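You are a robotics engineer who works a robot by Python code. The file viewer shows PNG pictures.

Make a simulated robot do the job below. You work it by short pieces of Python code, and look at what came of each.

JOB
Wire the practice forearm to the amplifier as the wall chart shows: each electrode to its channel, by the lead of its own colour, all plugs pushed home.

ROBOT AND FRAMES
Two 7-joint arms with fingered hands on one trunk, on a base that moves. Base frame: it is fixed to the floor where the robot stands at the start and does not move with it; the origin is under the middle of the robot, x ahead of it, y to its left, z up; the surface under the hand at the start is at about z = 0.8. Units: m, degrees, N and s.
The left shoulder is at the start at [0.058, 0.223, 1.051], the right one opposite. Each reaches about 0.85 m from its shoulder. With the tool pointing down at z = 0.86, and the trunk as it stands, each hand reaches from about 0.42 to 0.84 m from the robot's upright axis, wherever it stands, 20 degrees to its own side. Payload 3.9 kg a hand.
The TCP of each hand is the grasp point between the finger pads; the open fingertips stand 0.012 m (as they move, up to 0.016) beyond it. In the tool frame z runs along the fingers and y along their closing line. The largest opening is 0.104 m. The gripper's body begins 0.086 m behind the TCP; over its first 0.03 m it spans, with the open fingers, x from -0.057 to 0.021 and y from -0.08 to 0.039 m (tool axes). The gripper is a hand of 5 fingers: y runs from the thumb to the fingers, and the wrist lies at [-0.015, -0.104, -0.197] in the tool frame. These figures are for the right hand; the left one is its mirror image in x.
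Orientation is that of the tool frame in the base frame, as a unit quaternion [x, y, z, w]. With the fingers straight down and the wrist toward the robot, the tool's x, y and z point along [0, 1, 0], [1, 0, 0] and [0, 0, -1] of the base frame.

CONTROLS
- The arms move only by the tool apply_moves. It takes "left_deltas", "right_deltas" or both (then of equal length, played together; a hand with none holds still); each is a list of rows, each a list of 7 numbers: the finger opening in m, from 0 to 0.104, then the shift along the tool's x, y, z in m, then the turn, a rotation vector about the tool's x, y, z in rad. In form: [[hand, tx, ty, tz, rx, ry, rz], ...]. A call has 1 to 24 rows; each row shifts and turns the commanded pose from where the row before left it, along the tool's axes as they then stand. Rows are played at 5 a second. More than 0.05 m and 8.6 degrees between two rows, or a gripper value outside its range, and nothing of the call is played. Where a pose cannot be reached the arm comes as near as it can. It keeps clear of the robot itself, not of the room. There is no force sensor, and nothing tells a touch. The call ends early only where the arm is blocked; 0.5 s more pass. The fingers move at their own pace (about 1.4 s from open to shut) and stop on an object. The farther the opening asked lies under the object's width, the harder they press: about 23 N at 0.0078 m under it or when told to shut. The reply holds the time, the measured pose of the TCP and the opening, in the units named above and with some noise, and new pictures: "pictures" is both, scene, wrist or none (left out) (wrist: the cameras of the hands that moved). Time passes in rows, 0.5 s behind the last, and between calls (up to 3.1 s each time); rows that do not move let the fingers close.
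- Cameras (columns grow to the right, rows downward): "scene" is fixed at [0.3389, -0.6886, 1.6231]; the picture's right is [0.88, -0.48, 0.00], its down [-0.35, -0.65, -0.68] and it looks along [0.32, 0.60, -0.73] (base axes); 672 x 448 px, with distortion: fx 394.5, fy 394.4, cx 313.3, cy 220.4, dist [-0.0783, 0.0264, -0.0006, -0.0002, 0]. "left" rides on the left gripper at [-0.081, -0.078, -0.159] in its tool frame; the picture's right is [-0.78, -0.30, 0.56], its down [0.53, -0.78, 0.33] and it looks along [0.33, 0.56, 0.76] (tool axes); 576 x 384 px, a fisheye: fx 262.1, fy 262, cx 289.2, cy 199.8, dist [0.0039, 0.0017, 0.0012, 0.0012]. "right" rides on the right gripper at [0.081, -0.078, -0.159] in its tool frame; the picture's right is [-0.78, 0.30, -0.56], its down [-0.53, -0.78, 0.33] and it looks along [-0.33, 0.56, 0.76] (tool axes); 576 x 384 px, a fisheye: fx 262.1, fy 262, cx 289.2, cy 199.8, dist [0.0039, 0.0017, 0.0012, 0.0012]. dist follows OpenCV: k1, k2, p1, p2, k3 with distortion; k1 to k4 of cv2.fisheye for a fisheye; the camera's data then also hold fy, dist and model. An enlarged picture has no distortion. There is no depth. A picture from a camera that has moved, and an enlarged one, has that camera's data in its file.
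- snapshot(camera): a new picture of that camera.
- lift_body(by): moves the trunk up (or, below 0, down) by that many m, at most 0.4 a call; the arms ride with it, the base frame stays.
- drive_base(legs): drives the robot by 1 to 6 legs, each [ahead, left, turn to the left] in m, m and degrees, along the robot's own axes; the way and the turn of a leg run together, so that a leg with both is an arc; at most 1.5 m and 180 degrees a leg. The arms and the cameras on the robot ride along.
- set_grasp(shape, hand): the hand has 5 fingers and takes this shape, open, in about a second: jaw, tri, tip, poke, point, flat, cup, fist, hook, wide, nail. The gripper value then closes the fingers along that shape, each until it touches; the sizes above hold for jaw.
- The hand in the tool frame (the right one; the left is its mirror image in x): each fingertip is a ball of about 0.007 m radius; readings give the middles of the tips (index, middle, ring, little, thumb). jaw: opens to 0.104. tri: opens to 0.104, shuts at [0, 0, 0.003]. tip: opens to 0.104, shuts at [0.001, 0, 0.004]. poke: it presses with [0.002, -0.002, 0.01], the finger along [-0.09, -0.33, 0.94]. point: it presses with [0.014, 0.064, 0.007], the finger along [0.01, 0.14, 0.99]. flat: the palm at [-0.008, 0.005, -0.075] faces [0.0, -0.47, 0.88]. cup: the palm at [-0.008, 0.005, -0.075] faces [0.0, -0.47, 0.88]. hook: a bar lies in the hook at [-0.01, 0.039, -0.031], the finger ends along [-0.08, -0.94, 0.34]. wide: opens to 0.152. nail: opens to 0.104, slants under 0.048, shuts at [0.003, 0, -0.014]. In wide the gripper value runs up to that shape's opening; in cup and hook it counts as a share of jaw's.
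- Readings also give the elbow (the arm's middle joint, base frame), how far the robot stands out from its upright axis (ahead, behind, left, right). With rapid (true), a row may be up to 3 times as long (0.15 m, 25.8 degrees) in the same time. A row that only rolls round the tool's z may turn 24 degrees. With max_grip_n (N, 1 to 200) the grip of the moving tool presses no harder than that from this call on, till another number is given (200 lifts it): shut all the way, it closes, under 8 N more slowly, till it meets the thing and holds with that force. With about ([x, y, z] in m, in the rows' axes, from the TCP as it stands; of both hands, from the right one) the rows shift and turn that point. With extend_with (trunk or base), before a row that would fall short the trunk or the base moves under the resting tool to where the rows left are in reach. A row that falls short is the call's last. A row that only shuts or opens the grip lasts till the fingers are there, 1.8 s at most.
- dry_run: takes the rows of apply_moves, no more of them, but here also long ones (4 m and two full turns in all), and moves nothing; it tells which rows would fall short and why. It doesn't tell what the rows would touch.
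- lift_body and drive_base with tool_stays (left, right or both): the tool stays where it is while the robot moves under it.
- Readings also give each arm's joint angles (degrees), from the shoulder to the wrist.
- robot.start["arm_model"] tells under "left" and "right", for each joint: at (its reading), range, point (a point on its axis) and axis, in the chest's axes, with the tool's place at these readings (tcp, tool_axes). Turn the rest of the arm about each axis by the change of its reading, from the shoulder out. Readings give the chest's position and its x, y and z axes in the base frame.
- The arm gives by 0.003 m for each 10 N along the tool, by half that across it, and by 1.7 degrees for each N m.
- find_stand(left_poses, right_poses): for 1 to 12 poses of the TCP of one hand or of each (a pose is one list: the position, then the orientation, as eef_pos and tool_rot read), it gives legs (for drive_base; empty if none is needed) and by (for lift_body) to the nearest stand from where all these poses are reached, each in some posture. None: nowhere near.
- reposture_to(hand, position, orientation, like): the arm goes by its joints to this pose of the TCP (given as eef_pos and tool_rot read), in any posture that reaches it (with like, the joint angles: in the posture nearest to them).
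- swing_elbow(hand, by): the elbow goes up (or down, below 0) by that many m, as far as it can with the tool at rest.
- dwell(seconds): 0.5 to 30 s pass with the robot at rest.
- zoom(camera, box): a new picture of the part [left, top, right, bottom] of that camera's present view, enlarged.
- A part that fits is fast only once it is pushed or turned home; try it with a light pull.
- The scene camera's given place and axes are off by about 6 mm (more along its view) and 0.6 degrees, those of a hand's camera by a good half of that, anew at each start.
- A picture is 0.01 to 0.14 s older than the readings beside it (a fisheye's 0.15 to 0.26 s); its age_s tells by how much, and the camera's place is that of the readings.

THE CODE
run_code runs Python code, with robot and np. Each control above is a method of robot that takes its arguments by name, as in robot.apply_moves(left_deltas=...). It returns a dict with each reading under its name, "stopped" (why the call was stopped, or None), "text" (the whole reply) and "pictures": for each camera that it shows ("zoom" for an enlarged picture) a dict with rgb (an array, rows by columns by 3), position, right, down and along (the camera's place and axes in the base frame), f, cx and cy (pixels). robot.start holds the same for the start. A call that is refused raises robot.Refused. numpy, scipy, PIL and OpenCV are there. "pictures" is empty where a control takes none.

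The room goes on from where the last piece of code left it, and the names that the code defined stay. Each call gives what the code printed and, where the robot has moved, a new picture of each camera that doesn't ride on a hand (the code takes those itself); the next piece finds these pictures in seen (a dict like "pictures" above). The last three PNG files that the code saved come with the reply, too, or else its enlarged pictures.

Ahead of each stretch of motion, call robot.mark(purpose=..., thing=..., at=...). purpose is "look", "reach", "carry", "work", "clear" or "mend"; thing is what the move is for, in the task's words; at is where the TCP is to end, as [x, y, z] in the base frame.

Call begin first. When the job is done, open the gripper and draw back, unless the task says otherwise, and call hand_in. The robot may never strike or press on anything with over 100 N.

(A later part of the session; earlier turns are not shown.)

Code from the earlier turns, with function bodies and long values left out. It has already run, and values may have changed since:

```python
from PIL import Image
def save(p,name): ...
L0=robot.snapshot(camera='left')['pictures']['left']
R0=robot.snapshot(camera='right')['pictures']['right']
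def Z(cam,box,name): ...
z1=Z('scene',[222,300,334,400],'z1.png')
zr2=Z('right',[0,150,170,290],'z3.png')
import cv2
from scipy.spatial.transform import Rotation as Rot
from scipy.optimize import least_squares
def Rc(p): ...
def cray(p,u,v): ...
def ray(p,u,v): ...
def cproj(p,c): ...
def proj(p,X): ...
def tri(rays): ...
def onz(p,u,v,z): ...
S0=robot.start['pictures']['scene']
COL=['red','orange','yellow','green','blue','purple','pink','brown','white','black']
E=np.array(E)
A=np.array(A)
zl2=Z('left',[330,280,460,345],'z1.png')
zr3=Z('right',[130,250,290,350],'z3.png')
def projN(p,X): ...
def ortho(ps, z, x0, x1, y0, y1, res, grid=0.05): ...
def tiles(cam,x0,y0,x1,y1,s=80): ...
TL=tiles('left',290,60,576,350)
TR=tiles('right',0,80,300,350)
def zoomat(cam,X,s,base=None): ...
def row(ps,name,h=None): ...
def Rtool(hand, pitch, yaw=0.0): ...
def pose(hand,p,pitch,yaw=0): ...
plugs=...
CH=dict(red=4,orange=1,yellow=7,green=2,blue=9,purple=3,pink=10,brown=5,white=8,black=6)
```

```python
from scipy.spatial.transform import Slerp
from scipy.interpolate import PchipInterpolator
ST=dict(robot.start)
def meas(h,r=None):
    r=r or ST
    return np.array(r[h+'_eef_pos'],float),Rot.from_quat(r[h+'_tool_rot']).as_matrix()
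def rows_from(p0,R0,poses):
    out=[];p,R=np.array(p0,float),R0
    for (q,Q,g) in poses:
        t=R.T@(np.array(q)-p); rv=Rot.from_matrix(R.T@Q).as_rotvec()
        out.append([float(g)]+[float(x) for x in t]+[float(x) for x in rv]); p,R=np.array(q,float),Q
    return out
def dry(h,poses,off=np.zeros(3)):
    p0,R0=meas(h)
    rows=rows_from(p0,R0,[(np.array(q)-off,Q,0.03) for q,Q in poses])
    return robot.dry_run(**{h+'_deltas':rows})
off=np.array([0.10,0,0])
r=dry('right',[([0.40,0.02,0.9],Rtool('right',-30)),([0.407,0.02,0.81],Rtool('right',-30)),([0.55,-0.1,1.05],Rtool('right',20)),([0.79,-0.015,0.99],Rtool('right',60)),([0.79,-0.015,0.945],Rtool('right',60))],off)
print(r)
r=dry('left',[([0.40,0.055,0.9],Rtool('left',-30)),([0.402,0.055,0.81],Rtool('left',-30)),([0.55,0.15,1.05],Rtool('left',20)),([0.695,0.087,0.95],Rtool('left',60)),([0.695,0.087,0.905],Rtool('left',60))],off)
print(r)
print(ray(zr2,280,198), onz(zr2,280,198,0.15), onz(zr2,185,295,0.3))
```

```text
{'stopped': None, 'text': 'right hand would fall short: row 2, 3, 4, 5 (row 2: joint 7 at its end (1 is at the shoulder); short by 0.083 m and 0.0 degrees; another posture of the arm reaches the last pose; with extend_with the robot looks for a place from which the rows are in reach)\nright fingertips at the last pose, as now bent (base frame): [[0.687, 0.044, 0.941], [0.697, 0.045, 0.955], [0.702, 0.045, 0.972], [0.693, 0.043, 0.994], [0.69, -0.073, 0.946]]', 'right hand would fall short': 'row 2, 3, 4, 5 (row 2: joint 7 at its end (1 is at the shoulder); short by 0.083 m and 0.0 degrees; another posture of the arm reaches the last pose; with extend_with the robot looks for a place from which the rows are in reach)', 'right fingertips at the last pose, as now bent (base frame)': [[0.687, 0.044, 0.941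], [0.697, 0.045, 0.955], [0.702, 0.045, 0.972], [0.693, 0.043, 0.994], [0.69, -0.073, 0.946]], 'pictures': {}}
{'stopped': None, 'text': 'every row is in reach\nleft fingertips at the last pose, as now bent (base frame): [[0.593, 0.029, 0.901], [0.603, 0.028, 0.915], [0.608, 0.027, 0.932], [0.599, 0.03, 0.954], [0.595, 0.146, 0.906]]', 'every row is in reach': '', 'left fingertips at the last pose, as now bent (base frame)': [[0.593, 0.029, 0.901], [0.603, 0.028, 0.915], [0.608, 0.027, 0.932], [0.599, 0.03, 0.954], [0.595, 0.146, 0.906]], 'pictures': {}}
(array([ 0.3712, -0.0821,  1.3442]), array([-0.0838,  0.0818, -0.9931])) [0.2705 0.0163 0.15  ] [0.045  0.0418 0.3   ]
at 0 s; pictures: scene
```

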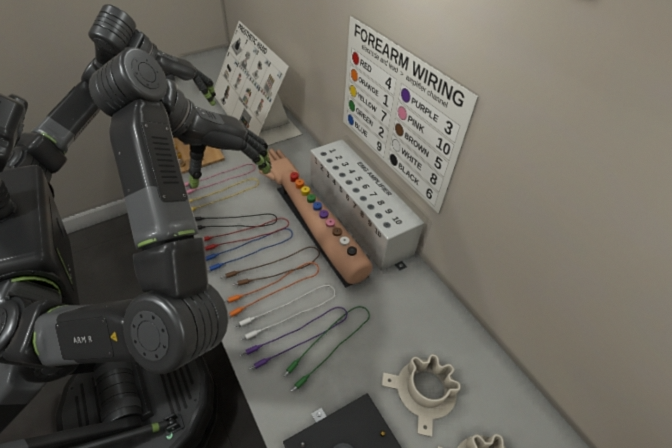

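```python
AM=robot.start['arm_model']
def fk(h,q):
    m=AM[h]; R=np.eye(3); t=np.zeros(3); pts=[]
    for i in range(7):
        a=np.array(m['axis'][i]);a=a/np.linalg.norm(a);p=np.array(m['point'][i])
        pts.append(R@p+t)
        Ri=Rot.from_rotvec(a*np.radians(q[i]-m['at'][i])).as_matrix()
        t=R@(p-Ri@p)+t; R=R@Ri
    return R@np.array(m['tcp'])+t, R@np.array(m['tool_axes']).T, np.array(pts)
def chest(r=None):
    r=r or ST
    return np.array(r['chest position'],float),np.array(r['chest axes'],float).T
def ik(h,p,R,q0,off=np.zeros(3),w=1e-4,qref=None):
    c,C=chest(); pc=C.T@(np.array(p)-off-c); Rc_=C.T@R
    lo,hi=np.array(AM[h]['range']).T; q0=np.clip(q0,lo+.1,hi-.1); qref=q0 if qref is None else qref
    def f(q):
        a,B,_=fk(h,q); return np.r_[(a-pc)*10,Rot.from_matrix(B@Rc_.T).as_rotvec()*2,(q-qref)*w]
    s=least_squares(f,q0,bounds=(lo,hi)); e=f(s.x)
    return s.x,np.linalg.norm(e[:3])/10,C@fk(h,s.x)[2][3]+c+off
def track(h,poses,q,off):
    for (p,R) in poses:
        q,e,el=ik(h,p,R,q,off); print('  ',np.round(p,3),np.round(q),'err %.4f'%e,'elbow',np.round(el,2))
    return q
for h,s in (('left',1),('right',-1)):
    P=[([0.40,0.035+s*0.018,0.9],-30),([0.40,0.035+s*0.018,0.81],-30),([0.45,s*0.1,0.95],-10),([0.52,s*0.12,1.0],10),([0.6,s*0.12,1.05],30),([0.68,s*0.12,1.05],45),([0.75,s*0.12,1.05],60),([0.79,s*0.0,0.945],60),([0.695,s*0.0,0.905],60)]
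    for q0 in ([70,30,-40,90,80,-70,60],[70,30,-40,90,-100,70,-120],[70,30,-40,90,-80,70,60],[70,30,-40,90,100,-70,-120]):
        print(h,q0); track(h,[(np.array(p),Rtool(h,a)) for p,a in P],np.array(q0,float),off)
```

```text
left [70, 30, -40, 90, 80, -70, 60]
   [0.4   0.053 0.9  ] [ 62.  30. -40. 118. 107. -96.   2.] err 0.0000 elbow [0.4  0.37 0.88]
   [0.4   0.053 0.81 ] [ 52.  32. -45. 116.  98. -91. -10.] err 0.0000 elbow [0.36 0.39 0.85]
   [0.45 0.1  0.95] [ 71.  36. -34. 119. 105. -99.  -7.] err 0.0000 elbow [0.41 0.41 0.94]
   [0.52 0.12 1.  ] [  79.   37.  -32.  115.   97. -100.  -20.] err 0.0000 elbow [0.42 0.41 0.97]
   [0.6  0.12 1.05] [ 85.  35. -33. 109.  84. -94. -35.] err 0.0000 elbow [0.43 0.4  1.  ]
   [0.68 0.12 1.05] [ 83.  34. -36. 104.  73. -81. -50.] err 0.0000 elbow [0.43 0.4  0.98]
   [0.75 0.12 1.05] [ 79.  33. -37.  98.  64. -66. -63.] err 0.0000 elbow [0.43 0.39 0.96]
   [0.79  0.    0.945] [ 72.  17. -47.  87.  46. -54. -60.] err 0.0000 elbow [0.45 0.3  0.92]
   [0.695 0.    0.905] [ 60.  22. -47. 110.  34. -60. -48.] err 0.0000 elbow [0.4  0.33 0.86]
left [70, 30, -40, 90, -100, 70, -120]
   [0.4   0.053 0.9  ] [  52.   14.  -24.  118.  -82.  115. -172.] err 0.0033 elbow [0.39 0.3  0.83]
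   [0.4   0.053 0.81 ] [  50.   26.  -41.  122.  -90.   99. -172.] err 0.0255 elbow [0.36 0.36 0.83]
   [0.45 0.1  0.95] [  66.   22.  -22.  123.  -82.  115. -172.] err 0.0218 elbow [0.42 0.34 0.9 ]
   [0.52 0.12 1.  ] [  86.   35.  -38.  125.  -90.  101. -172.] err 0.0438 elbow [0.43 0.4  1.  ]
   [0.6  0.12 1.05] [ 169.   36. -147.  126. -102.   11. -172.] err 0.0281 elbow [0.27 0.41 1.3 ]
   [0.68 0.12 1.05] [ 160.   34. -147.  113. -117.    4. -172.] err 0.0142 elbow [0.31 0.4  1.28]
   [0.75 0.12 1.05] [ 152.   30. -147.   98. -142.   -5. -157.] err 0.0000 elbow [0.35 0.38 1.27]
   [0.79  0.    0.945] [ 125.   20. -127.   87. -153.   12. -155.] err 0.0000 elbow [0.45 0.32 1.17]
   [0.695 0.    0.905] [ 118.   29. -119.  110. -164.   31. -153.] err 0.0000 elbow [0.44 0.37 1.14]
left [70, 30, -40, 90, -80, 70, 60]
   [0.4   0.053 0.9  ] [ 85.  43. -70. 118. -59.  74. 172.] err 0.0000 elbow [0.4  0.43 0.99]
   [0.4   0.053 0.81 ] [ 76.  43. -76. 116. -68.  68. 164.] err 0.0000 elbow [0.39 0.43 0.95]
   [0.45 0.1  0.95] [ 93.  50. -64. 119. -63.  78. 165.] err 0.0000 elbow [0.38 0.46 1.03]
   [0.52 0.12 1.  ] [ 99.  50. -61. 115. -71.  79. 155.] err 0.0000 elbow [0.38 0.47 1.06]
   [0.6  0.12 1.05] [103.  48. -60. 109. -83.  74. 145.] err 0.0000 elbow [0.39 0.45 1.07]
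   [0.68 0.12 1.05] [100.  46. -62. 104. -95.  63. 134.] err 0.0000 elbow [0.4  0.45 1.06]
   [0.75 0.12 1.05] [  95.   43.  -63.   98. -106.   49.  125.] err 0.0000 elbow [0.41 0.44 1.04]
   [0.79  0.    0.945] [  86.   25.  -68.   87. -128.   42.  135.] err 0.0000 elbow [0.46 0.34 0.98]
   [0.695 0.    0.905] [  75.   31.  -66.  110. -145.   50.  149.] err 0.0000 elbow [0.42 0.38 0.94]
left [70, 30, -40, 90, 100, -70, -120]
   [0.4   0.053 0.9  ] [ 81.  41. -65. 118. 118. -77.  -6.] err 0.0000 elbow [0.4  0.43 0.97]
   [0.4   0.053 0.81 ] [ 71.  42. -70. 116. 110. -72. -14.] err 0.0000 elbow [0.39 0.43 0.93]
   [0.45 0.1  0.95] [ 89.  48. -58. 119. 115. -81. -14.] err 0.0000 elbow [0.39 0.46 1.02]
   [0.52 0.12 1.  ] [ 95.  49. -55. 115. 107. -82. -24.] err 0.0000 elbow [0.39 0.46 1.04]
   [0.6  0.12 1.05] [ 99.  46. -55. 109.  95. -77. -35.] err 0.0000 elbow [0.4  0.45 1.06]
   [0.68 0.12 1.05] [ 96.  44. -57. 104.  83. -66. -46.] err 0.0000 elbow [0.4  0.44 1.04]
   [0.75 0.12 1.05] [ 92.  42. -58.  98.  72. -52. -56.] err 0.0000 elbow [0.41 0.43 1.02]
   [0.79  0.    0.945] [ 83.  24. -64.  87.  51. -44. -48.] err 0.0000 elbow [0.45 0.34 0.97]
   [0.695 0.    0.905] [ 72.  30. -62. 110.  35. -52. -34.] err 0.0000 elbow [0.42 0.37 0.92]
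right [70, 30, -40, 90, 80, -70, 60]
   [0.4   0.017 0.9  ] [ 66.  20. -48. 114. 101. -92.   6.] err 0.0000 elbow [ 0.43 -0.32  0.89]
   [0.4   0.017 0.81 ] [ 57.  23. -53. 112.  93. -87.  -4.] err 0.0000 elbow [ 0.39 -0.34  0.85]
   [ 0.45 -0.1   0.95] [ 72.  37. -36. 119. 106. -98.  -8.] err 0.0000 elbow [ 0.4  -0.41  0.94]
   [ 0.52 -0.12  1.  ] [ 80.  38. -34. 115.  98. -98. -21.] err 0.0000 elbow [ 0.41 -0.42  0.98]
   [ 0.6  -0.12  1.05] [ 86.  36. -35. 109.  85. -92. -35.] err 0.0000 elbow [ 0.43 -0.41  1.  ]
   [ 0.68 -0.12  1.05] [ 83.  35. -37. 104.  74. -80. -50.] err 0.0000 elbow [ 0.43 -0.4   0.99]
   [ 0.75 -0.12  1.05] [ 79.  34. -38.  98.  65. -65. -63.] err 0.0000 elbow [ 0.43 -0.39  0.97]
   [ 0.79  -0.     0.945] [ 73.  17. -48.  87.  47. -53. -59.] err 0.0000 elbow [ 0.45 -0.31  0.92]
   [ 0.695 -0.     0.905] [ 61.  23. -47. 110.  34. -60. -47.] err 0.0000 elbow [ 0.4  -0.34  0.87]
right [70, 30, -40, 90, -100, 70, -120]
   [0.4   0.017 0.9  ] [  57.   10.  -35.  114.  -87.  107. -172.] err 0.0000 elbow [ 0.41 -0.27  0.84]
   [0.4   0.017 0.81 ] [  61.   25.  -58.  117.  -90.   84. -172.] err 0.0155 elbow [ 0.4  -0.34  0.87]
   [ 0.45 -0.1   0.95] [  66.   22.  -22.  123.  -82.  115. -172.] err 0.0221 elbow [ 0.42 -0.34  0.9 ]
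   [ 0.52 -0.12  1.  ] [  85.   34.  -36.  125.  -90.  102. -172.] err 0.0445 elbow [ 0.43 -0.4   1.  ]
   [ 0.6  -0.12  1.05] [ 169.   36. -147.  126. -102.   11. -172.] err 0.0283 elbow [ 0.27 -0.41  1.3 ]
   [ 0.68 -0.12  1.05] [ 160.   34. -147.  113. -117.    4. -172.] err 0.0144 elbow [ 0.31 -0.4   1.28]
   [ 0.75 -0.12  1.05] [ 152.   30. -147.   98. -144.   -5. -156.] err 0.0000 elbow [ 0.35 -0.38  1.27]
   [ 0.79  -0.     0.945] [ 125.   20. -127.   87. -154.   11. -154.] err 0.0000 elbow [ 0.45 -0.32  1.17]
   [ 0.695 -0.     0.905] [ 118.   29. -119.  110. -164.   31. -153.] err 0.0000 elbow [ 0.44 -0.37  1.14]
right [70, 30, -40, 90, -80, 70, 60]
   [0.4   0.017 0.9  ] [100.  33. -88. 114. -54.  60. 172.] err 0.0000 elbow [ 0.44 -0.38  1.05]
   [0.4   0.017 0.81 ] [ 91.  32. -94. 112. -62.  54. 166.] err 0.0000 elbow [ 0.44 -0.38  1.01]
   [ 0.45 -0.1   0.95] [108.  53. -81. 119. -56.  69. 159.] err 0.0000 elbow [ 0.37 -0.47  1.08]
   [ 0.52 -0.12  1.  ] [113.  54. -78. 115. -64.  70. 151.] err 0.0000 elbow [ 0.36 -0.48  1.1 ]
   [ 0.6  -0.12  1.05] [116.  51. -77. 109. -76.  64. 142.] err 0.0000 elbow [ 0.37 -0.46  1.12]
   [ 0.68 -0.12  1.05] [112.  49. -79. 104. -88.  53. 134.] err 0.0000 elbow [ 0.38 -0.46  1.1 ]
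   [ 0.75 -0.12  1.05] [ 107.   46.  -80.   98. -100.   40.  128.] err 0.0000 elbow [ 0.39 -0.45  1.08]
   [ 0.79  -0.     0.945] [  94.   27.  -81.   87. -126.   35.  142.] err 0.0000 elbow [ 0.46 -0.35  1.02]
   [ 0.695 -0.     0.905] [  83.   34.  -76.  110. -146.   46.  158.] err 0.0000 elbow [ 0.43 -0.39  0.97]
right [70, 30, -40, 90, 100, -70, -120]
   [0.4   0.017 0.9  ] [ 82.  29. -67. 114. 113. -74.   1.] err 0.0000 elbow [ 0.44 -0.37  0.97]
   [0.4   0.017 0.81 ] [ 73.  31. -73. 112. 105. -69.  -7.] err 0.0000 elbow [ 0.42 -0.37  0.93]
   [ 0.45 -0.1   0.95] [ 88.  48. -57. 119. 115. -82. -14.] err 0.0000 elbow [ 0.39 -0.46  1.01]
   [ 0.52 -0.12  1.  ] [ 94.  49. -54. 115. 107. -82. -24.] err 0.0000 elbow [ 0.39 -0.46  1.04]
   [ 0.6  -0.12  1.05] [ 99.  46. -54. 109.  95. -78. -35.] err 0.0000 elbow [ 0.4  -0.45  1.06]
   [ 0.68 -0.12  1.05] [ 95.  44. -56. 104.  83. -67. -47.] err 0.0000 elbow [ 0.4  -0.44  1.04]
   [ 0.75 -0.12  1.05] [ 91.  42. -57.  98.  72. -53. -57.] err 0.0000 elbow [ 0.41 -0.43  1.02]
   [ 0.79  -0.     0.945] [ 83.  24. -63.  87.  51. -45. -49.] err 0.0000 elbow [ 0.45 -0.34  0.97]
   [ 0.695 -0.     0.905] [ 71.  30. -62. 110.  35. -52. -35.] err 0.0000 elbow [ 0.42 -0.37  0.92]
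at 0 s; pictures: none, as the robot has not moved
```

```python
row([zoomat('scene',E[8],30,S0),zoomat('scene',A[8],30,S0)],'z1.png')
row([zoomat('scene',[0.40,-0.28,0.807],44,S0),zoomat('right',[0.40,-0.25,0.807],50,R0)],'z2.png')
a=robot.zoom(camera='right',box=[230,120,450,345])['pictures']['zoom']
b=robot.zoom(camera='scene',box=[165,95,300,195])['pictures']['zoom']
row([a,b],'z3.png')
```

```text
at 0 s; pictures: z1.png, z2.png, z3.png
```

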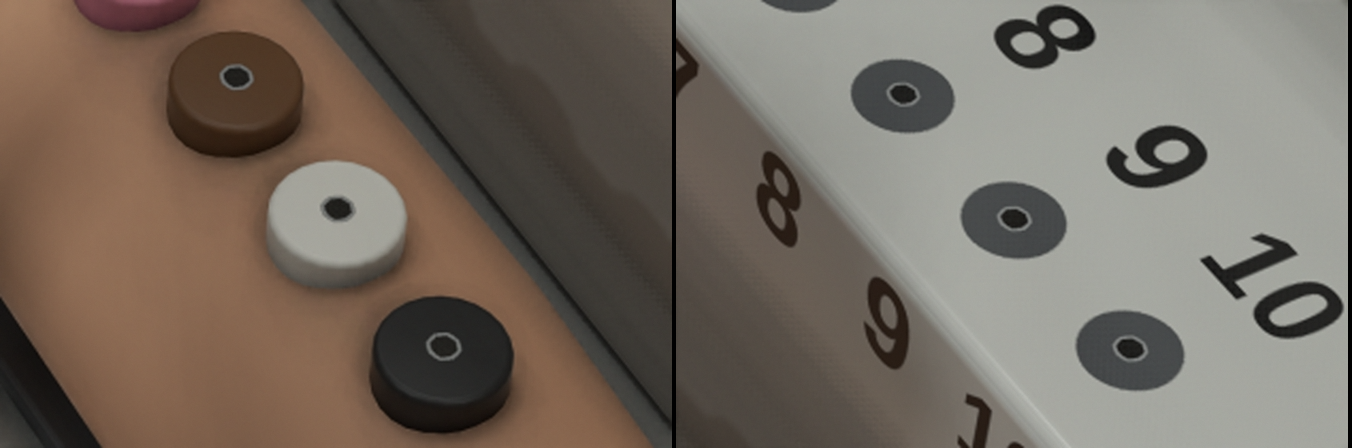

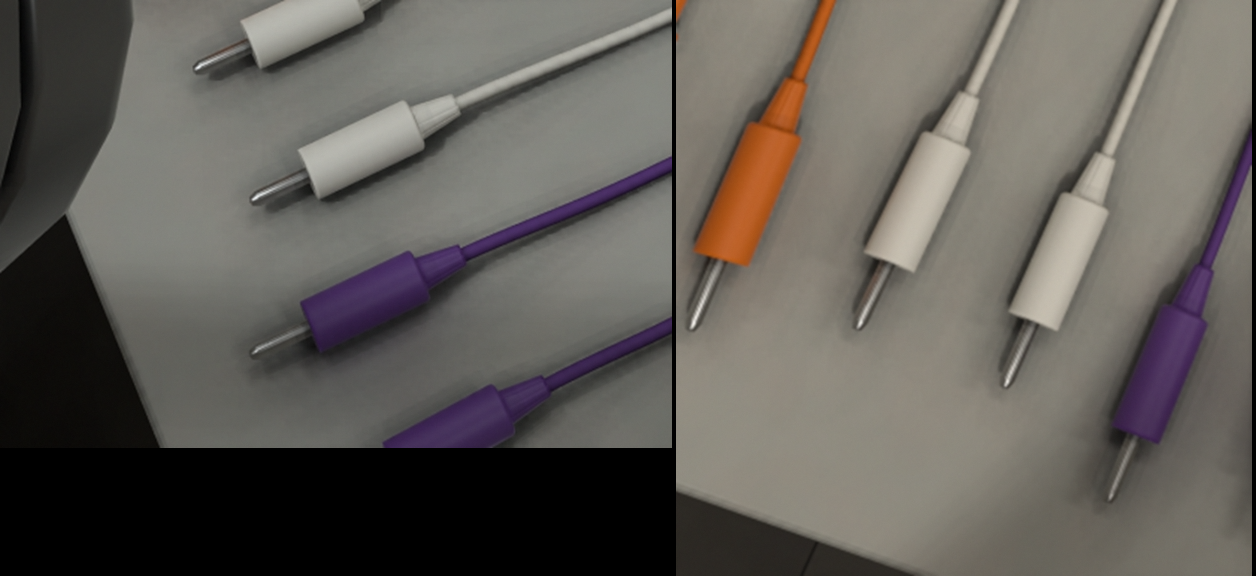

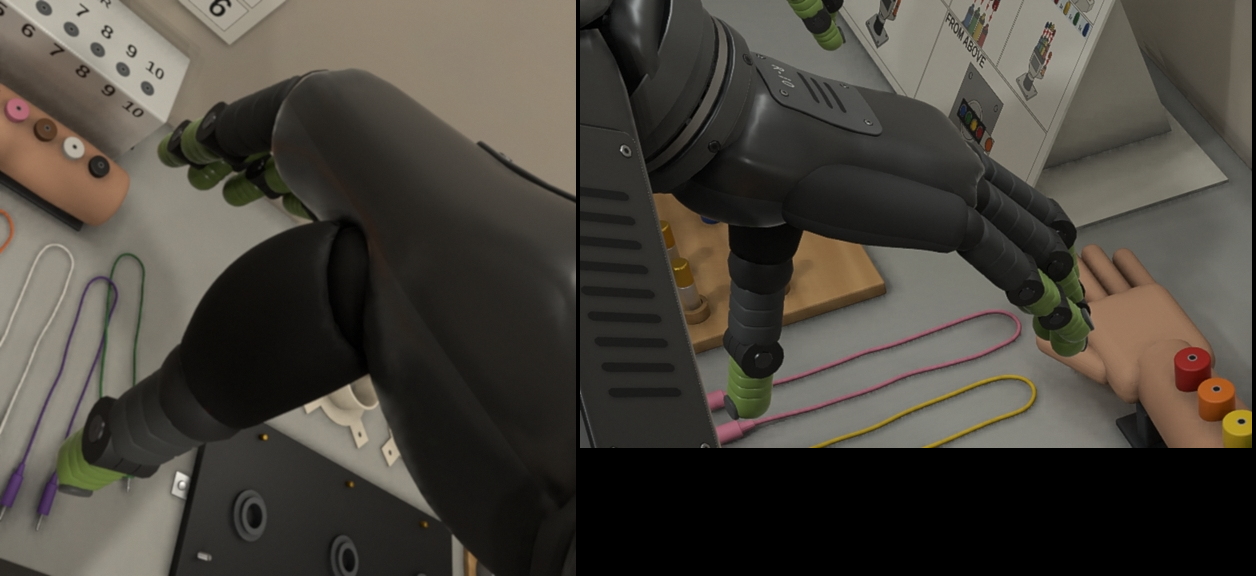

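```python
from scipy import ndimage as ndi
CORR={c:np.zeros(6) for c in ('scene','left','right')}   # rotvec, shift in the camera's own axes
def fix(p,cam,corr=None):
    c=CORR[cam] if corr is None else corr
    R=Rc(p); q=dict(p); q['position']=np.array(p['position'])+R@c[3:]; R=R@Rot.from_rotvec(c[:3]).as_matrix()
    q['right'],q['down'],q['along']=R[:,0],R[:,1],R[:,2]; q['cam']=cam; q['raw']=(np.array(p['position'],float),Rc(p)); return q
def snap(cam): return fix(robot.snapshot(camera=cam)['pictures'][cam],cam)
def zm(base,X,s=None):
    cam=base['cam']; s=s or (64 if cam=='scene' else 64)
    return fix(zoomat(cam,X,s,base),cam)
def rect(p,X,half,res):
    n=int(round(2*half/res))+1
    g=np.linspace(half,-half,n)
    P=np.stack([X[0]+np.repeat(g,n),X[1]+np.tile(g,n),np.full(n*n,X[2])],1)
    uv=projN(p,P).astype(np.float32).reshape(n,n,2)
    return cv2.remap(np.asarray(p['rgb']).astype(np.uint8),uv[...,0],uv[...,1],cv2.INTER_CUBIC),g
def find_hole(p,X,search=0.009):
    res=0.0001; im,g=rect(p,X,search+0.004,res)
    G=im.astype(np.float32).mean(2)
    k=np.arange(-34,35)*res; rr=np.hypot(*np.meshgrid(k,k))
    T=np.where(rr<0.0020,-1.0/np.sum(rr<0.0020),0)+np.where((rr>0.0023)&(rr<0.003),1.0/np.sum((rr>0.0023)&(rr<0.003)),0)
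    Gl=np.log(G+15)
    sc=cv2.filter2D(Gl,-1,T.astype(np.float32)); m=40; sc[:m]=sc[-m:]=-9; sc[:,:m]=sc[:,-m:]=-9
    i,j=np.unravel_index(sc.argmax(),sc.shape)
    return np.array([g[i]+X[0],g[j]+X[1],X[2]]),sc[i,j],im,(j,i)
VIEWS=[]
def observe(base,ids=range(20),search=0.009,minsc=0.25,name=None,maxinc=70):
    LM=np.vstack([E,A]); obs={}; th=[]
    W,H=(672,448) if base['cam']=='scene' else (576,384)
    for i in ids:
        u,v=proj(base,LM[i]); d=base['position']-LM[i]
        if not(8<u<W-8 and 8<v<H-8) or np.degrees(np.arccos(d[2]/np.linalg.norm(d)))>maxinc: continue
        if base['cam']!='scene' and (-d/np.linalg.norm(d))@base['along']<0.5: continue
        p=zm(base,LM[i],40 if base['cam']=='scene' else 64); X,s,im,c=find_hole(p,LM[i],search)
        im=im.copy(); cv2.circle(im,c,30,(0,255,0) if s>minsc else (255,0,0),1); im=cv2.resize(im,(128,128)); cv2.putText(im,'%d %.2f'%(i,s),(2,12),0,0.4,(0,255,255),1); th.append(im)
        if s>minsc:
            d=Rc(p).T@(X-p['position']); obs[i]=d/np.linalg.norm(d)
    V=dict(cam=base['cam'],raw=base['raw'],obs=obs)
    if th:
        while len(th)%10: th.append(np.zeros_like(th[0]))
        V['im']=np.vstack([np.hstack(th[k:k+10]) for k in range(0,len(th),10)])
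    return V
Vs=[observe(snap(c)) for c in ('scene','left','right')]
Image.fromarray(np.vstack([v['im'] for v in Vs])).save('z1.png')
```

```text
at 0 s; pictures: z1.png
```

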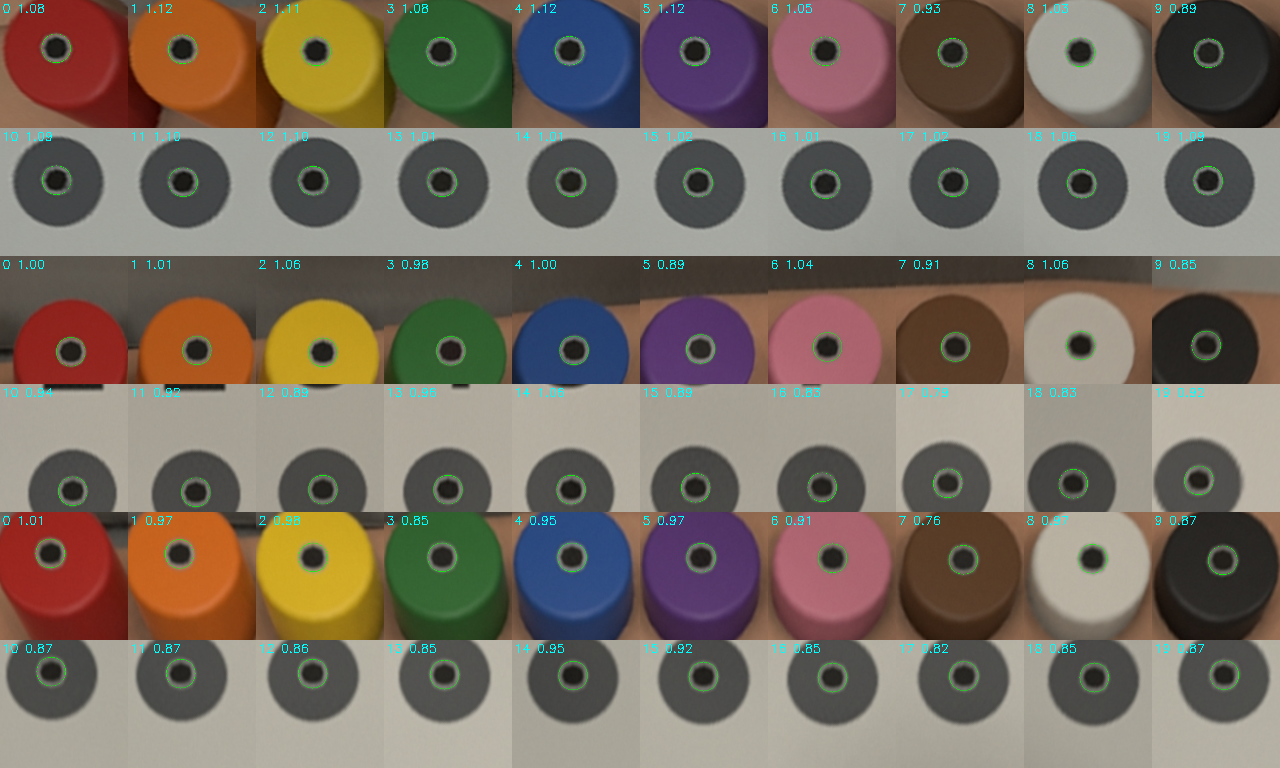

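```python
from scipy.optimize import minimize
VIEWS=Vs
RB,LB,LP,RP=0.0065,0.028,0.014,0.002
def unit(v): v=np.array(v,float); return v/np.linalg.norm(v)
def contour(p,c,d,pin=True,dims=None):
    # c: body centre, d: toward the pin. Returns 3D outline points and outward normals
    rb,lb,lp=dims or (RB,LB,LP)
    v=unit(c-p['position']); w=unit(np.cross(d,v)); n=np.cross(w,d)   # n: roughly along the view
    P=[];N=[];K=[]
    for s in np.linspace(-lb/2+.001,lb/2-.001,14):
        for sg in (1,-1): P.append(c+s*d+sg*rb*w);N.append(sg*w);K.append(0)
    dp=unit(d-(d@v)*v); cs=d@v
    for e in (1,-1):
        m=n*np.sign(n@dp+1e-9)*e
        for t in np.radians([-72,-60,-48,-36,36,48,60,72]):
            P.append(c+e*lb/2*d+rb*(np.sin(t)*w+np.cos(t)*m)); N.append(unit(e*dp*np.cos(t)+w*np.sin(t)*abs(cs)));K.append(1)
    if pin:
        for s in np.linspace(0.002,lp-0.004,6):
            for sg in (1,-1): P.append(c+(lb/2+s)*d+sg*RP*w);N.append(sg*w);K.append(2)
    return np.array(P),np.array(N),np.array(K)
def samp(im,uv):
    return cv2.remap(im,uv[:,0].astype(np.float32)[None],uv[:,1].astype(np.float32)[None],cv2.INTER_LINEAR,borderMode=cv2.BORDER_REPLICATE)[0]
RGB=dict(red=(140,30,28),orange=(180,85,28),yellow=(185,150,30),green=(40,88,42),blue=(40,68,122),purple=(75,38,108),pink=(175,100,118),brown=(85,55,35),white=(185,182,175),black=(28,28,28))
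def cmask(p,col):
    im=cv2.GaussianBlur(np.asarray(p['rgb']).astype(np.float32),(0,0),0.8)
    if col=='white':
        g=im.mean(2); return np.clip((g-np.median(g)-5)/30,0,1).astype(np.float32)
    if col=='black':
        g=im.mean(2); return np.clip((0.62*np.median(g)-g)/(0.25*np.median(g)),0,1).astype(np.float32)
    ch=im/(im.sum(2,keepdims=True)+12); t=np.array(RGB[col],float); t=t/(t.sum()+12); g=np.array([.34,.335,.31])*0.97
    a=(ch-g)@(t-g)/((t-g)@(t-g)); o=np.linalg.norm(ch-g-a[...,None]*(t-g),axis=2)/np.linalg.norm(t-g)
    return (np.clip((a-0.2)/0.55,0,1)*np.clip((0.75-o)/0.3,0,1)).astype(np.float32)
def cscore(p,M,c,d,eps,dims=None):
    P,N,K=contour(p,c,d,False,dims)
    a=samp(M,projN(p,P-eps*N))-samp(M,projN(p,P+eps*N))+samp(M,projN(p,P-eps*N/2))-samp(M,projN(p,P+eps*N/2))
    return (a[K==0].mean()+0.7*a[K==1].mean())/3.4
def draw(p,c,d,im=None,colr=(0,255,255)):
    im=np.ascontiguousarray(np.asarray(p['rgb']).astype(np.uint8)).copy() if im is None else im
    P,N,K=contour(p,c,d)
    for u in projN(p,np.vstack([P,c+(LB/2+LP)*d])): cv2.circle(im,(int(round(u[0]*8)),int(round(u[1]*8))),9,colr,-1,cv2.LINE_AA,3)
    return im
def crop(p,im,X,half=0.03,size=200):
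    u=proj(p,X); k=p['f']/((np.array(X)-p['position'])@p['along'])*half
    M=np.array([[size/2/k,0,size/2-u[0]*size/2/k],[0,size/2/k,size/2-u[1]*size/2/k]])
    return cv2.warpAffine(im,M,(size,size),flags=cv2.INTER_AREA)
def hd(a): return np.array([-np.cos(a),-np.sin(a),0.])
def fit_lying(base,col,xy,a0,z,search=0.010,s=None,dims=False):
    X=np.array([xy[0],xy[1],z]); dist=np.linalg.norm(X-base['position'])
    p=zm(base,X,s or max(44,int(base['f']*0.085/dist))); M=cmask(p,col); Mb=cv2.GaussianBlur(M,(0,0),2)
    best=max(((cscore(p,Mb,X+[dx,dy,0],hd(a0+da),0.003),dx,dy,a0+da) for dx in np.arange(-search,search+1e-6,0.0025) for dy in np.arange(-search,search+1e-6,0.0025) for da in (-.15,0,.15)))
    x=np.array([best[1]*1e3,best[2]*1e3,best[3]*20])
    for eps,MM in ((0.002,Mb),(0.0008,cv2.GaussianBlur(M,(0,0),1))):
        r=minimize(lambda x:-cscore(p,MM,X+[x[0]/1e3,x[1]/1e3,0],hd(x[2]/20),eps),x,method='Nelder-Mead',options=dict(initial_simplex=np.vstack([x,x+np.eye(3)*0.8]),xatol=0.03,fatol=1e-4)); x=r.x
    if dims:
        y=np.r_[x,RB*1e3,LB*1e3]
        r2=minimize(lambda x:-cscore(p,MM,X+[x[0]/1e3,x[1]/1e3,0],hd(x[2]/20),0.0008,(x[3]/1e3,x[4]/1e3,LP)),y,method='Nelder-Mead',options=dict(initial_simplex=np.vstack([y,y+np.eye(5)*0.5]))); print('   dims',r2.x[3:],-r2.fun)
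    c=X+[x[0]/1e3,x[1]/1e3,0]; a=x[2]/20
    return dict(c=c,a=a,s=-r.fun,p=p,im=crop(p,draw(p,c,hd(a)),c,0.036,160))
ANG={c:[0,0] for c in plugs}; ANG['black']=[-0.37,-0.35]; ANG['red']=[-0.12,-0.1]; ANG['brown']=[-0.07,-0.25]; ANG['orange']=[0,0.1]; ANG['green']=[0.45,0.33]
plugs['green']=[(0.472,-0.375),(0.458,-0.41)]
ZP=0.807
def sheet(ims,n=8):
    ims=list(ims)
    while len(ims)%n: ims.append(np.zeros_like(ims[0]))
    return np.vstack([np.hstack(ims[k:k+n]) for k in range(0,len(ims),n)])
FITS={}
for k,(cam,cols) in enumerate((('scene',['brown','orange','white','purple','green']),('left',['pink','yellow','black','red','blue','brown','orange']),('right',['pink','yellow','black','red','blue','brown','orange','white']))):
    b=snap(cam); ims=[]
    for c in cols:
        for j in (0,1):
            f=fit_lying(b,c,plugs[c][j],ANG[c][j],ZP,dims=(c in('purple','red','yellow'))); FITS[cam,c,j]=f; ims.append(f['im']); print(cam,c,j,f['c'],round(np.degrees(f['a']),1),round(f['s'],2))
    Image.fromarray(sheet(ims)).save('z%d.png'%(k+1))
```

```text
scene brown 0 [ 0.4297 -0.0873  0.807 ] -6.2 0.36
scene brown 1 [ 0.4482 -0.1238  0.807 ] -12.1 0.34
scene orange 0 [ 0.4104 -0.1586  0.807 ] -4.1 0.41
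scene orange 1 [ 0.4013 -0.1947  0.807 ] 5.0 0.44
scene white 0 [ 0.4122 -0.2297  0.807 ] 0.1 0.36
scene white 1 [ 0.412  -0.2657  0.807 ] 0.1 0.37
   dims [ 5.6356 27.991 ] 0.658546507358551
scene purple 0 [ 0.3989 -0.2978  0.807 ] -0.5 0.36
   dims [ 5.6321 25.3823] 0.8099886775016785
scene purple 1 [ 0.4031 -0.3348  0.807 ] 2.0 0.35
scene green 0 [ 0.4597 -0.3733  0.807 ] 23.1 0.36
scene green 1 [ 0.4608 -0.4113  0.807 ] 15.9 0.36
left pink 0 [0.412 0.291 0.807] 0.8 0.56
left pink 1 [0.4126 0.2552 0.807 ] 0.8 0.55
   dims [ 5.8727 28.2692] 0.7203159928321838
left yellow 0 [0.3918 0.2138 0.807 ] 2.3 0.44
   dims [ 5.9092 28.2342] 0.7241946458816528
left yellow 1 [0.3932 0.1779 0.807 ] 2.3 0.45
left black 0 [0.401  0.1354 0.807 ] -22.0 0.48
left black 1 [0.3922 0.1024 0.807 ] -17.1 0.41
   dims [ 5.7659 27.5778] 0.7251001596450806
left red 0 [0.3999 0.0532 0.807 ] -8.7 0.41
   dims [ 5.7673 27.9987] 0.7176675200462341
left red 1 [0.4045 0.0189 0.807 ] -5.8 0.41
left blue 0 [ 0.3944 -0.0126  0.807 ] 0.2 0.4
left blue 1 [ 0.3945 -0.0486  0.807 ] 0.1 0.4
left brown 0 [ 0.4233 -0.0892  0.807 ] -6.1 0.41
left brown 1 [ 0.442  -0.1254  0.807 ] -11.4 0.41
left orange 0 [ 0.4043 -0.1585  0.807 ] -4.5 0.47
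left orange 1 [ 0.3945 -0.1944  0.807 ] 4.5 0.44
right pink 0 [0.4162 0.2999 0.807 ] -0.2 0.5
right pink 1 [0.4169 0.263  0.807 ] 1.0 0.63
   dims [ 6.1249 28.2504] 0.6489112377166748
right yellow 0 [0.3957 0.2207 0.807 ] 2.2 0.56
   dims [ 6.0821 28.166 ] 0.6621018648147583
right yellow 1 [0.3969 0.1844 0.807 ] 2.1 0.54
right black 0 [0.4067 0.14   0.807 ] -21.7 0.52
right black 1 [0.3976 0.1064 0.807 ] -17.7 0.53
   dims [ 5.8273 28.0799] 0.68101567029953
right red 0 [0.4028 0.0564 0.807 ] -7.8 0.41
   dims [ 5.8337 28.0158] 0.6992413401603699
right red 1 [0.4075 0.0214 0.807 ] -5.9 0.41
right blue 0 [ 0.3974 -0.0096  0.807 ] -0.3 0.4
right blue 1 [ 0.3972 -0.0461  0.807 ] -0.3 0.4
right brown 0 [ 0.4262 -0.0874  0.807 ] -6.4 0.41
right brown 1 [ 0.4451 -0.1243  0.807 ] -11.7 0.4
right orange 0 [ 0.4065 -0.1579  0.807 ] -4.9 0.47
right orange 1 [ 0.3965 -0.1942  0.807 ] 4.7 0.46
right white 0 [ 0.4077 -0.2286  0.807 ] -0.7 0.37
right white 1 [ 0.4074 -0.2651  0.807 ] -0.7 0.37
at 0 s; pictures: z1.png, z2.png, z3.png
```

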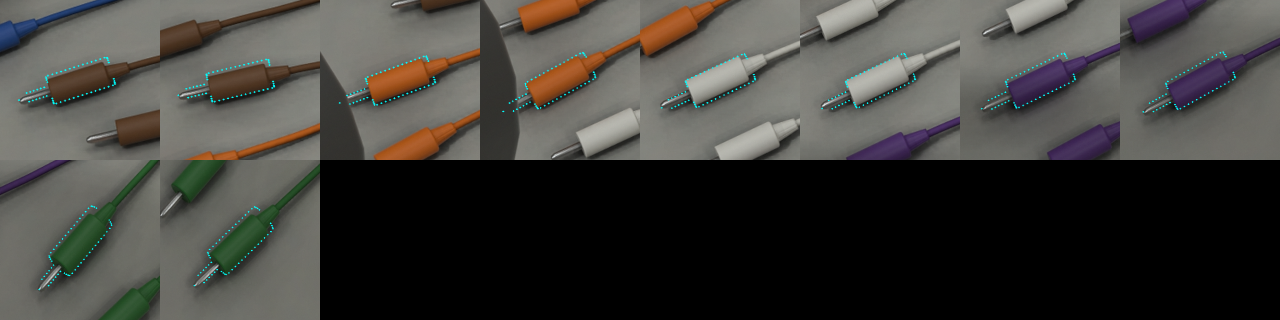

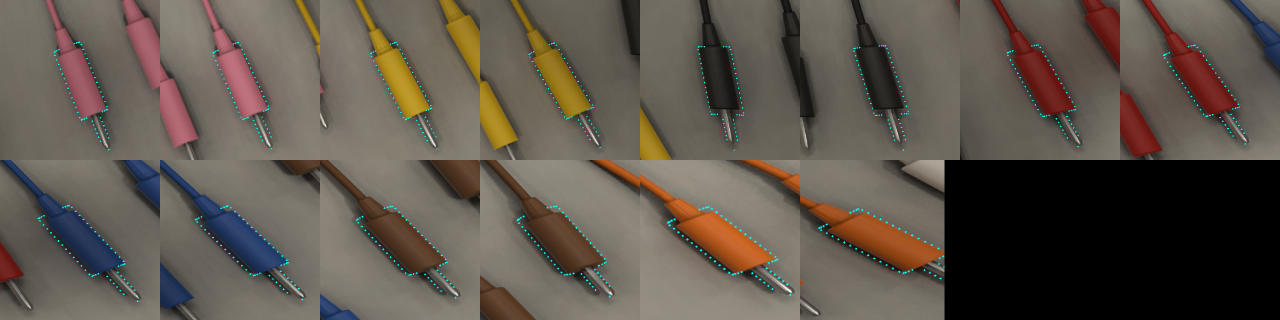

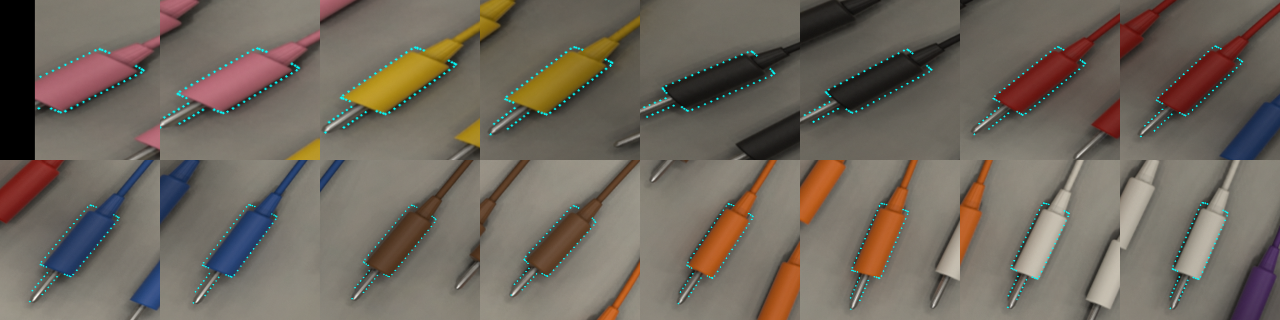

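```python
RB,LB,LP=0.0057,0.026,0.014
def addplugs(V,b,keys,show=None,search=0.006,minsc=0.45):
    ims=[]
    for (c,j) in keys:
        u,v=proj(b,[*plugs[c][j],ZP]); W,H=(672,448) if b['cam']=='scene' else (576,384)
        if not(15<u<W-15 and 15<v<H-15): continue
        f=fit_lying(b,c,plugs[c][j],ANG[c][j],ZP,search); cv2.putText(f['im'],'%.2f'%f['s'],(2,12),0,0.45,(0,255,255),1); ims.append(f['im'])
        if f['s']>minsc:
            V['obs'][(c,j)]=unit(Rc(f['p']).T@(f['c']-f['p']['position'])); V.setdefault('ang',{})[(c,j)]=f['a']
    return ims
ims=[]
for V,(cam,cols) in zip(VIEWS,(('scene',['brown','orange','white','purple','green']),('left',['pink','yellow','black','red','blue','brown','orange']),('right',['pink','yellow','black','red','blue','brown','orange','white']))):
    ims+=addplugs(V,snap(cam),[(c,j) for c in cols for j in (0,1)],search=0.01)
Image.fromarray(sheet(ims,10)).save('z1.png')
SOCK=np.array([0.6955,0.0873,0.891,0.7907,0.0879,0.9295,0.,0.0343])
def socks(s):
    u=np.array([np.sin(s[6]),-np.cos(s[6]),0])*s[7]; k=np.arange(10)[:,None]
    return s[:3]+k*u, s[3:6]+k*u
PL0={}
def bundle(verbose=True,sp=0.001,sr=0.1):
    global SOCK,E,A,ZP
    keys=sorted({k for V in VIEWS for k in V['obs'] if not isinstance(k,int)})
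    cams=['scene','left','right']; nv=len(VIEWS)
    x0=np.r_[np.concatenate([CORR[c] for c in cams]),SOCK,ZP,np.array([PL0.get(k,plugs[k[0]][k[1]]) for k in keys]).ravel(),np.zeros(6*nv)]
    o=27+2*len(keys)
    idx=[np.array([k if isinstance(k,int) else 20+keys.index(k) for k in V['obs']],int) for V in VIEWS]
    D=[np.array(list(V['obs'].values())).reshape(-1,3) for V in VIEWS]
    sig=[np.array([0.00015 if isinstance(k,int) else 0.0004 for k in V['obs']]) for V in VIEWS]
    def res(x,parts=False):
        e,a=socks(x[18:26]); L=np.vstack([e,a,np.c_[x[27:o].reshape(-1,2),np.full(len(keys),x[26])]]); out=[];pp=[]
        for i,V in enumerate(VIEWS):
            ci=cams.index(V['cam']); c=x[6*ci:6*ci+6]+x[o+6*i:o+6*i+6]; p,R=V['raw']
            p=p+R@c[3:]; R=R@Rot.from_rotvec(c[:3]).as_matrix()
            d=D[i]@R.T; q=L[idx[i]]-p; r=q-d*np.sum(q*d,1,keepdims=True); pp.append(np.linalg.norm(r,axis=1))
            r=r/sig[i][:,None]; out.append((r/(1+np.sum(r*r,1,keepdims=True)/9)**.25).ravel())
            s=1e-3 if V['cam']=='scene' else 1
            out.append(x[o+6*i:o+6*i+6]/np.r_[[np.radians(sr)*s]*3,[sp*s]*3])
        out.append(x[:6]/np.r_[[np.radians(.5)]*3,.005,.005,.008]); 
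        for k in (6,12): out.append(x[k:k+6]/np.r_[[np.radians(.3)]*3,[.003]*3])
        return pp if parts else np.concatenate(out)
    s=least_squares(res,x0,x_scale=1e-3); x=s.x
    for i,c in enumerate(cams): CORR[c]=x[6*i:6*i+6]
    SOCK=x[18:26]; E,A=socks(SOCK); ZP=x[26]
    for k,xy in zip(keys,x[27:o].reshape(-1,2)): PL0[k]=tuple(xy)
    sd=np.sqrt(np.diag(np.linalg.inv(s.jac.T@s.jac)))
    if verbose:
        for i,c in enumerate(cams): print(c,np.degrees(CORR[c][:3]),CORR[c][3:]*1e3,'sd',np.degrees(sd[6*i:6*i+3]),sd[6*i+3:6*i+6]*1e3)
        print('sock',SOCK,'sd mm',sd[18:26]*1e3,'ZP',ZP,sd[26])
        for i,(V,pp) in enumerate(zip(VIEWS,res(x,True))):
            if len(pp) and (i>=nv-8): print(i,V['cam'],len(pp),'res mm %.2f max %.2f'%(np.median(pp)*1e3,pp.max()*1e3),np.round(np.degrees(x[o+6*i:o+6*i+3]),2),np.round(x[o+6*i+3:o+6*i+6]*1e3,1))
    return x
bundle()
for k,v in PL0.items(): print(k,np.array(v))
```

```text
scene [-0.3894  0.0814 -0.0758] [-3.6905 -3.6369 -6.679 ] sd [0.1067 0.182  0.1946] [3.5132 2.9569 5.9393]
left [ 0.2173 -0.218   0.0323] [-1.3832 -0.1973 -2.5014] sd [0.1906 0.1565 0.1747] [2.2853 2.3063 2.2611]
right [-0.1767 -0.1015 -0.2946] [-1.0437  0.5584  4.6592] sd [0.1988 0.1535 0.1684] [2.1556 2.1155 2.1133]
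sock [ 0.6944  0.0865  0.8906  0.7893  0.0864  0.9291 -0.      0.0343] sd mm [3.8554 2.7436 4.4886 4.4585 2.8713 4.2944 3.3005 0.304 ] ZP 0.805316519444127 0.005045535447833591
0 scene 30 res mm 0.05 max 0.26 [-0.  0. -0.] [-0. -0. -0.]
1 left 33 res mm 0.06 max 0.16 [ 0.02 -0.02  0.  ] [-0.2 -0.  -0.3]
2 right 34 res mm 0.07 max 0.24 [-0.02 -0.01 -0.03] [-0.1  0.1  0.5]
('black', 0) [0.4041 0.1372]
('black', 1) [0.3952 0.1036]
('blue', 0) [ 0.3949 -0.0132]
('blue', 1) [ 0.3949 -0.0495]
('brown', 0) [ 0.4237 -0.0903]
('brown', 1) [ 0.4423 -0.1267]
('green', 0) [ 0.4539 -0.3776]
('green', 1) [ 0.4549 -0.4157]
('orange', 0) [ 0.4045 -0.16  ]
('orange', 1) [ 0.3949 -0.1964]
('pink', 0) [0.4132 0.2944]
('pink', 1) [0.4137 0.2582]
('purple', 0) [ 0.3928 -0.3013]
('purple', 1) [ 0.3969 -0.3384]
('red', 0) [0.4004 0.0535]
('red', 1) [0.405  0.0189]
('white', 0) [ 0.406  -0.2312]
('white', 1) [ 0.4057 -0.2674]
('yellow', 0) [0.3927 0.2161]
('yellow', 1) [0.394 0.18 ]
at 0 s; pictures: z1.png
```

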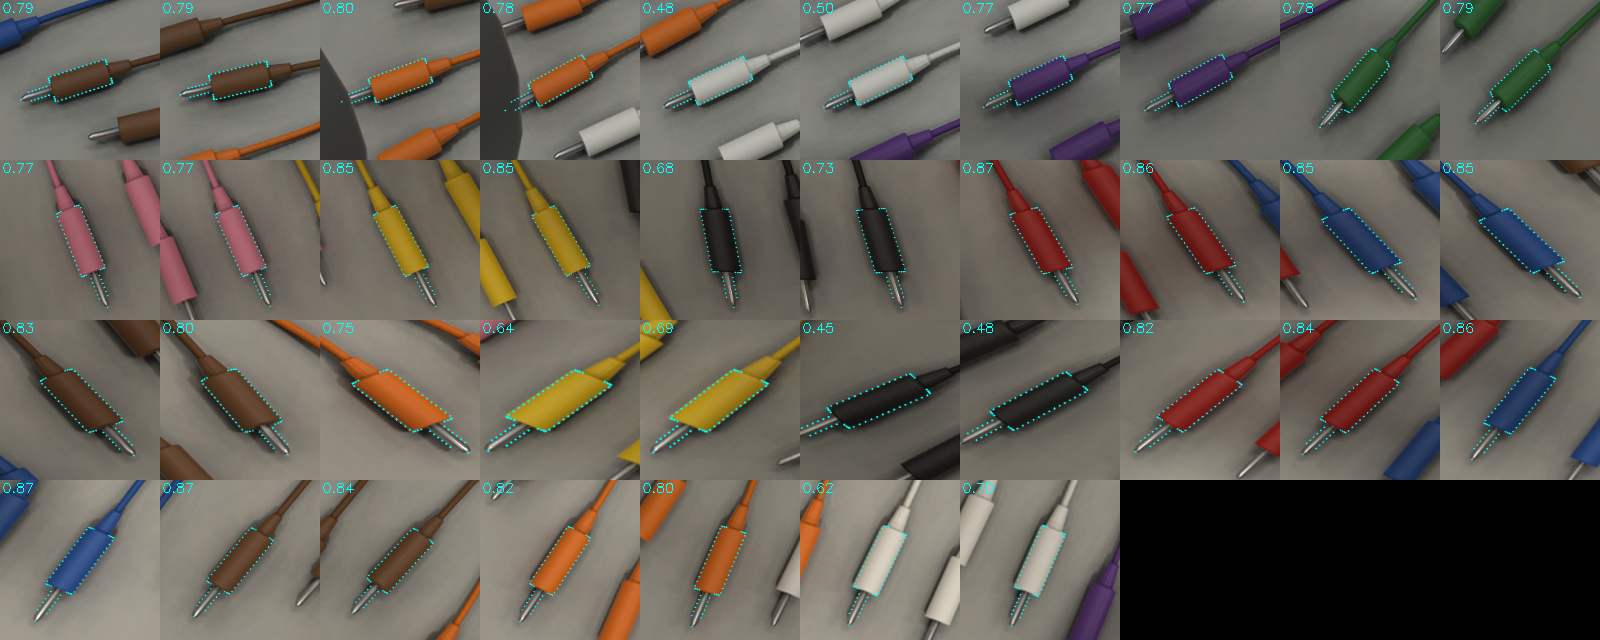

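```python
for k,v in PL0.items(): plugs[k[0]][k[1]]=v
for V in VIEWS:
    for k,a in V.get('ang',{}).items(): ANG[k[0]][k[1]]=a
off=np.array([0.09,0,0])
tgt=np.array([0.42,-0.02,0.99])
q1,e,el=ik('right',tgt,Rtool('right',-30,-6),np.array([95,45,-65,115,115,-80,0.]),off); print(q1,e,el)
q0=np.array(ST['right_joint angles']); c,C=chest()
for t in np.linspace(0,1,11):
    p,R,pts=fk('right',q0+(q1-q0)*t); print(round(t,1),C@p+c+off,C@pts[5]+c+off,C@pts[3]+c+off)
q=np.array(ST['left_joint angles']); p0,R0_=meas('left'); p0=p0+off
sl=Slerp([0,1],Rot.from_matrix([R0_,Rtool('left',-30,-8)]))
q=track('left',[(p0+(np.array([0.42,0.19,0.96])-p0)*t,sl(t).as_matrix()) for t in np.linspace(0,1,6)],q,off)
```

```text
[ 94.19    35.2852 -63.7052 109.6135 124.247  -78.015    3.5389] 2.413606531049561e-07 [ 0.4247 -0.3967  1.0325]
0.0 [ 0.5366 -0.1645  1.1855] [ 0.432  -0.1794  1.3826] [ 0.3833 -0.4049  1.1861]
0.1 [ 0.4901 -0.0632  1.1724] [ 0.4478 -0.1744  1.3618] [ 0.3914 -0.4041  1.1723]
0.2 [0.4241 0.0085 1.2104] [ 0.4621 -0.1696  1.3403] [ 0.3986 -0.4033  1.158 ]
0.3 [0.3886 0.0394 1.2892] [ 0.4749 -0.1649  1.318 ] [ 0.4051 -0.4025  1.1433]
0.4 [0.4156 0.039  1.3683] [ 0.4861 -0.1603  1.2953] [ 0.4106 -0.4016  1.1282]
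0.5 [0.4979 0.0279 1.3994] [ 0.4958 -0.1559  1.2721] [ 0.4153 -0.4008  1.1127]
0.6 [0.5919 0.0238 1.3558] [ 0.5038 -0.1516  1.2485] [ 0.419 -0.4    1.097]
0.7 [0.6441 0.0302 1.2487] [ 0.5102 -0.1474  1.2248] [ 0.4218 -0.3992  1.0811]
0.8 [0.6224 0.036  1.1213] [ 0.5151 -0.1433  1.2009] [ 0.4237 -0.3983  1.065 ]
0.9 [0.5339 0.0236 1.0246] [ 0.5183 -0.1394  1.177 ] [ 0.4247 -0.3975  1.0487]
1.0 [ 0.42 -0.02  0.99] [ 0.52   -0.1356  1.1533] [ 0.4247 -0.3967  1.0325]
   [0.554 0.175 1.124] [ 114.   39.  -54.  107.   79. -115.   60.] err 0.0000 elbow [0.4  0.42 1.13]
   [0.527 0.178 1.091] [ 105.   46.  -47.  111.   90. -107.   46.] err 0.0000 elbow [0.38 0.45 1.09]
   [0.5   0.181 1.058] [  95.   50.  -41.  111.  102. -101.   30.] err 0.0000 elbow [0.37 0.47 1.05]
   [0.474 0.184 1.025] [  86.   51.  -37.  110.  112. -100.   13.] err 0.0000 elbow [0.36 0.47 1.01]
   [0.447 0.187 0.993] [  78.   49.  -36.  108.  121. -104.   -2.] err 0.0000 elbow [0.36 0.46 0.98]
   [0.42 0.19 0.96] [  71.   46.  -36.  107.  127. -110.  -15.] err 0.0000 elbow [0.36 0.45 0.95]
at 0 s; pictures: none, as the robot has not moved
```

```python
CMD={};GAP={'left':0.104,'right':0.104}; LOG=[]
def upd(r,show=True):
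    global ST
    ST={**ST,**{k:v for k,v in r.items() if k not in('pictures',)}}; LOG.append((ST['time'],{h:(meas(h),CMD.get(h)) for h in('left','right')}))
    if r.get('stopped'): print('STOPPED',r['stopped'])
    if show:
        for h in ('left','right'):
            p,R=meas(h); s='%s p %s gap %.4f elbow z %.2f q %s'%(h,p,ST[h+'_finger_gap'],ST[h+'_elbow'][2],np.round(ST[h+'_joint angles']).astype(int))
            if h in CMD: s+=' | err mm %s deg %s'%(np.round((p-CMD[h][0])*1e3,1),np.round(np.degrees(Rot.from_matrix(R@CMD[h][1].T).as_rotvec()),1))
            print(s)
    return r
def resync(h=None):
    for k in ([h] if h else ['left','right']): CMD[k]=meas(k)
robot.mark(purpose='reach',thing='red lead',at=[0.42,0.19,0.96])
r=upd(robot.drive_base(legs=[[0.09,0,0]])); print(r['text'])
for h in ('left','right'):
    r=upd(robot.set_grasp(shape='tip',hand=h),False); print(r[h+'_fingertips'])
    print(r['left_eef_pos'],r['left_tool_rot'],r['right_eef_pos'],r['right_tool_rot'],r['robot x, y, heading'])
resync()
bl,br=snap('left'),snap('right'); print(bl['raw'][0],br['raw'][0])
row([bl,br],'z1.png')
```

```text
left p [0.5501 0.1743 1.1242] gap 0.1037 elbow z 1.13 q [ 114   39  -54  108   79 -115   60]
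right p [ 0.5373 -0.1652  1.1857] gap 0.1038 elbow z 1.19 q [ 128   37  -60   99  -94  115 -121]
time: 1.8
left_eef_pos: [0.5501, 0.1743, 1.1242]
left_tool_rot: [0.707, 0.707, 0.0, -0.001]
left_finger_gap: 0.1037
left_shape: jaw
left_fingertips: [[-0.0057, 0.0584, 0.0027], [0.0111, 0.0591, 0.0044], [0.028, 0.0603, -0.0005], [0.043, 0.0563, -0.0193], [0.0005, -0.0591, 0.002]]
left_joint angles: [114.5, 39.4, -53.6, 107.5, 79.2, -115.4, 60.2]
left_elbow: [0.4006, 0.4172, 1.1271]
right_eef_pos: [0.5373, -0.1652, 1.1857]
right_tool_rot: [0.708, 0.706, -0.001, -0.001]
right_finger_gap: 0.1038
right_shape: jaw
right_fingertips: [[0.006, 0.0581, 0.0036], [-0.0109, 0.0589, 0.0039], [-0.0279, 0.0589, -0.0002], [-0.0429, 0.0568, -0.019], [0.0007, -0.0588, 0.0022]]
right_joint angles: [127.5, 37.0, -59.9, 99.0, -93.8, 115.3, -120.7]
right_elbow: [0.3795, -0.4083, 1.1861]
trunk travel left (down, up): [-0.175, 0.216]
robot x, y, heading: [0.0906, 0.003, -0.1]
stands out: [0.538, 0.424, 0.496, 0.484]
chest position: [0.1087, 0.0001, 1.0573]
chest axes: [[0.9858, 0.0, -0.1679], [0.0, 1.0, -0.0001], [0.1679, 0.0001, 0.9858]]
[[-0.0005, 0.057, 0.0033], [0.009, -0.0039, -0.042], [0.0248, -0.0077, -0.0495], [0.0357, -0.0095, -0.0558], [0.0005, -0.0591, 0.002]]
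[0.5518, 0.1745, 1.1246] [0.707, 0.707, 0.0, -0.001] [0.5383, -0.1652, 1.1851] [0.708, 0.706, -0.001, -0.001] [0.0905, 0.003, -0.1]
[[0.0, 0.0584, 0.0027], [-0.0089, -0.0039, -0.0423], [-0.0241, -0.0089, -0.05], [-0.0359, -0.0087, -0.0553], [0.0007, -0.0588, 0.0022]]
[0.5518, 0.1745, 1.1246] [0.707, 0.707, 0.0, -0.001] [0.5383, -0.1652, 1.1851] [0.708, 0.706, -0.001, -0.001] [0.0905, 0.003, -0.1]
[0.4734 0.0945 1.2832] [ 0.4592 -0.083   1.3448]
at 4 s; pictures: scene, z1.png
```

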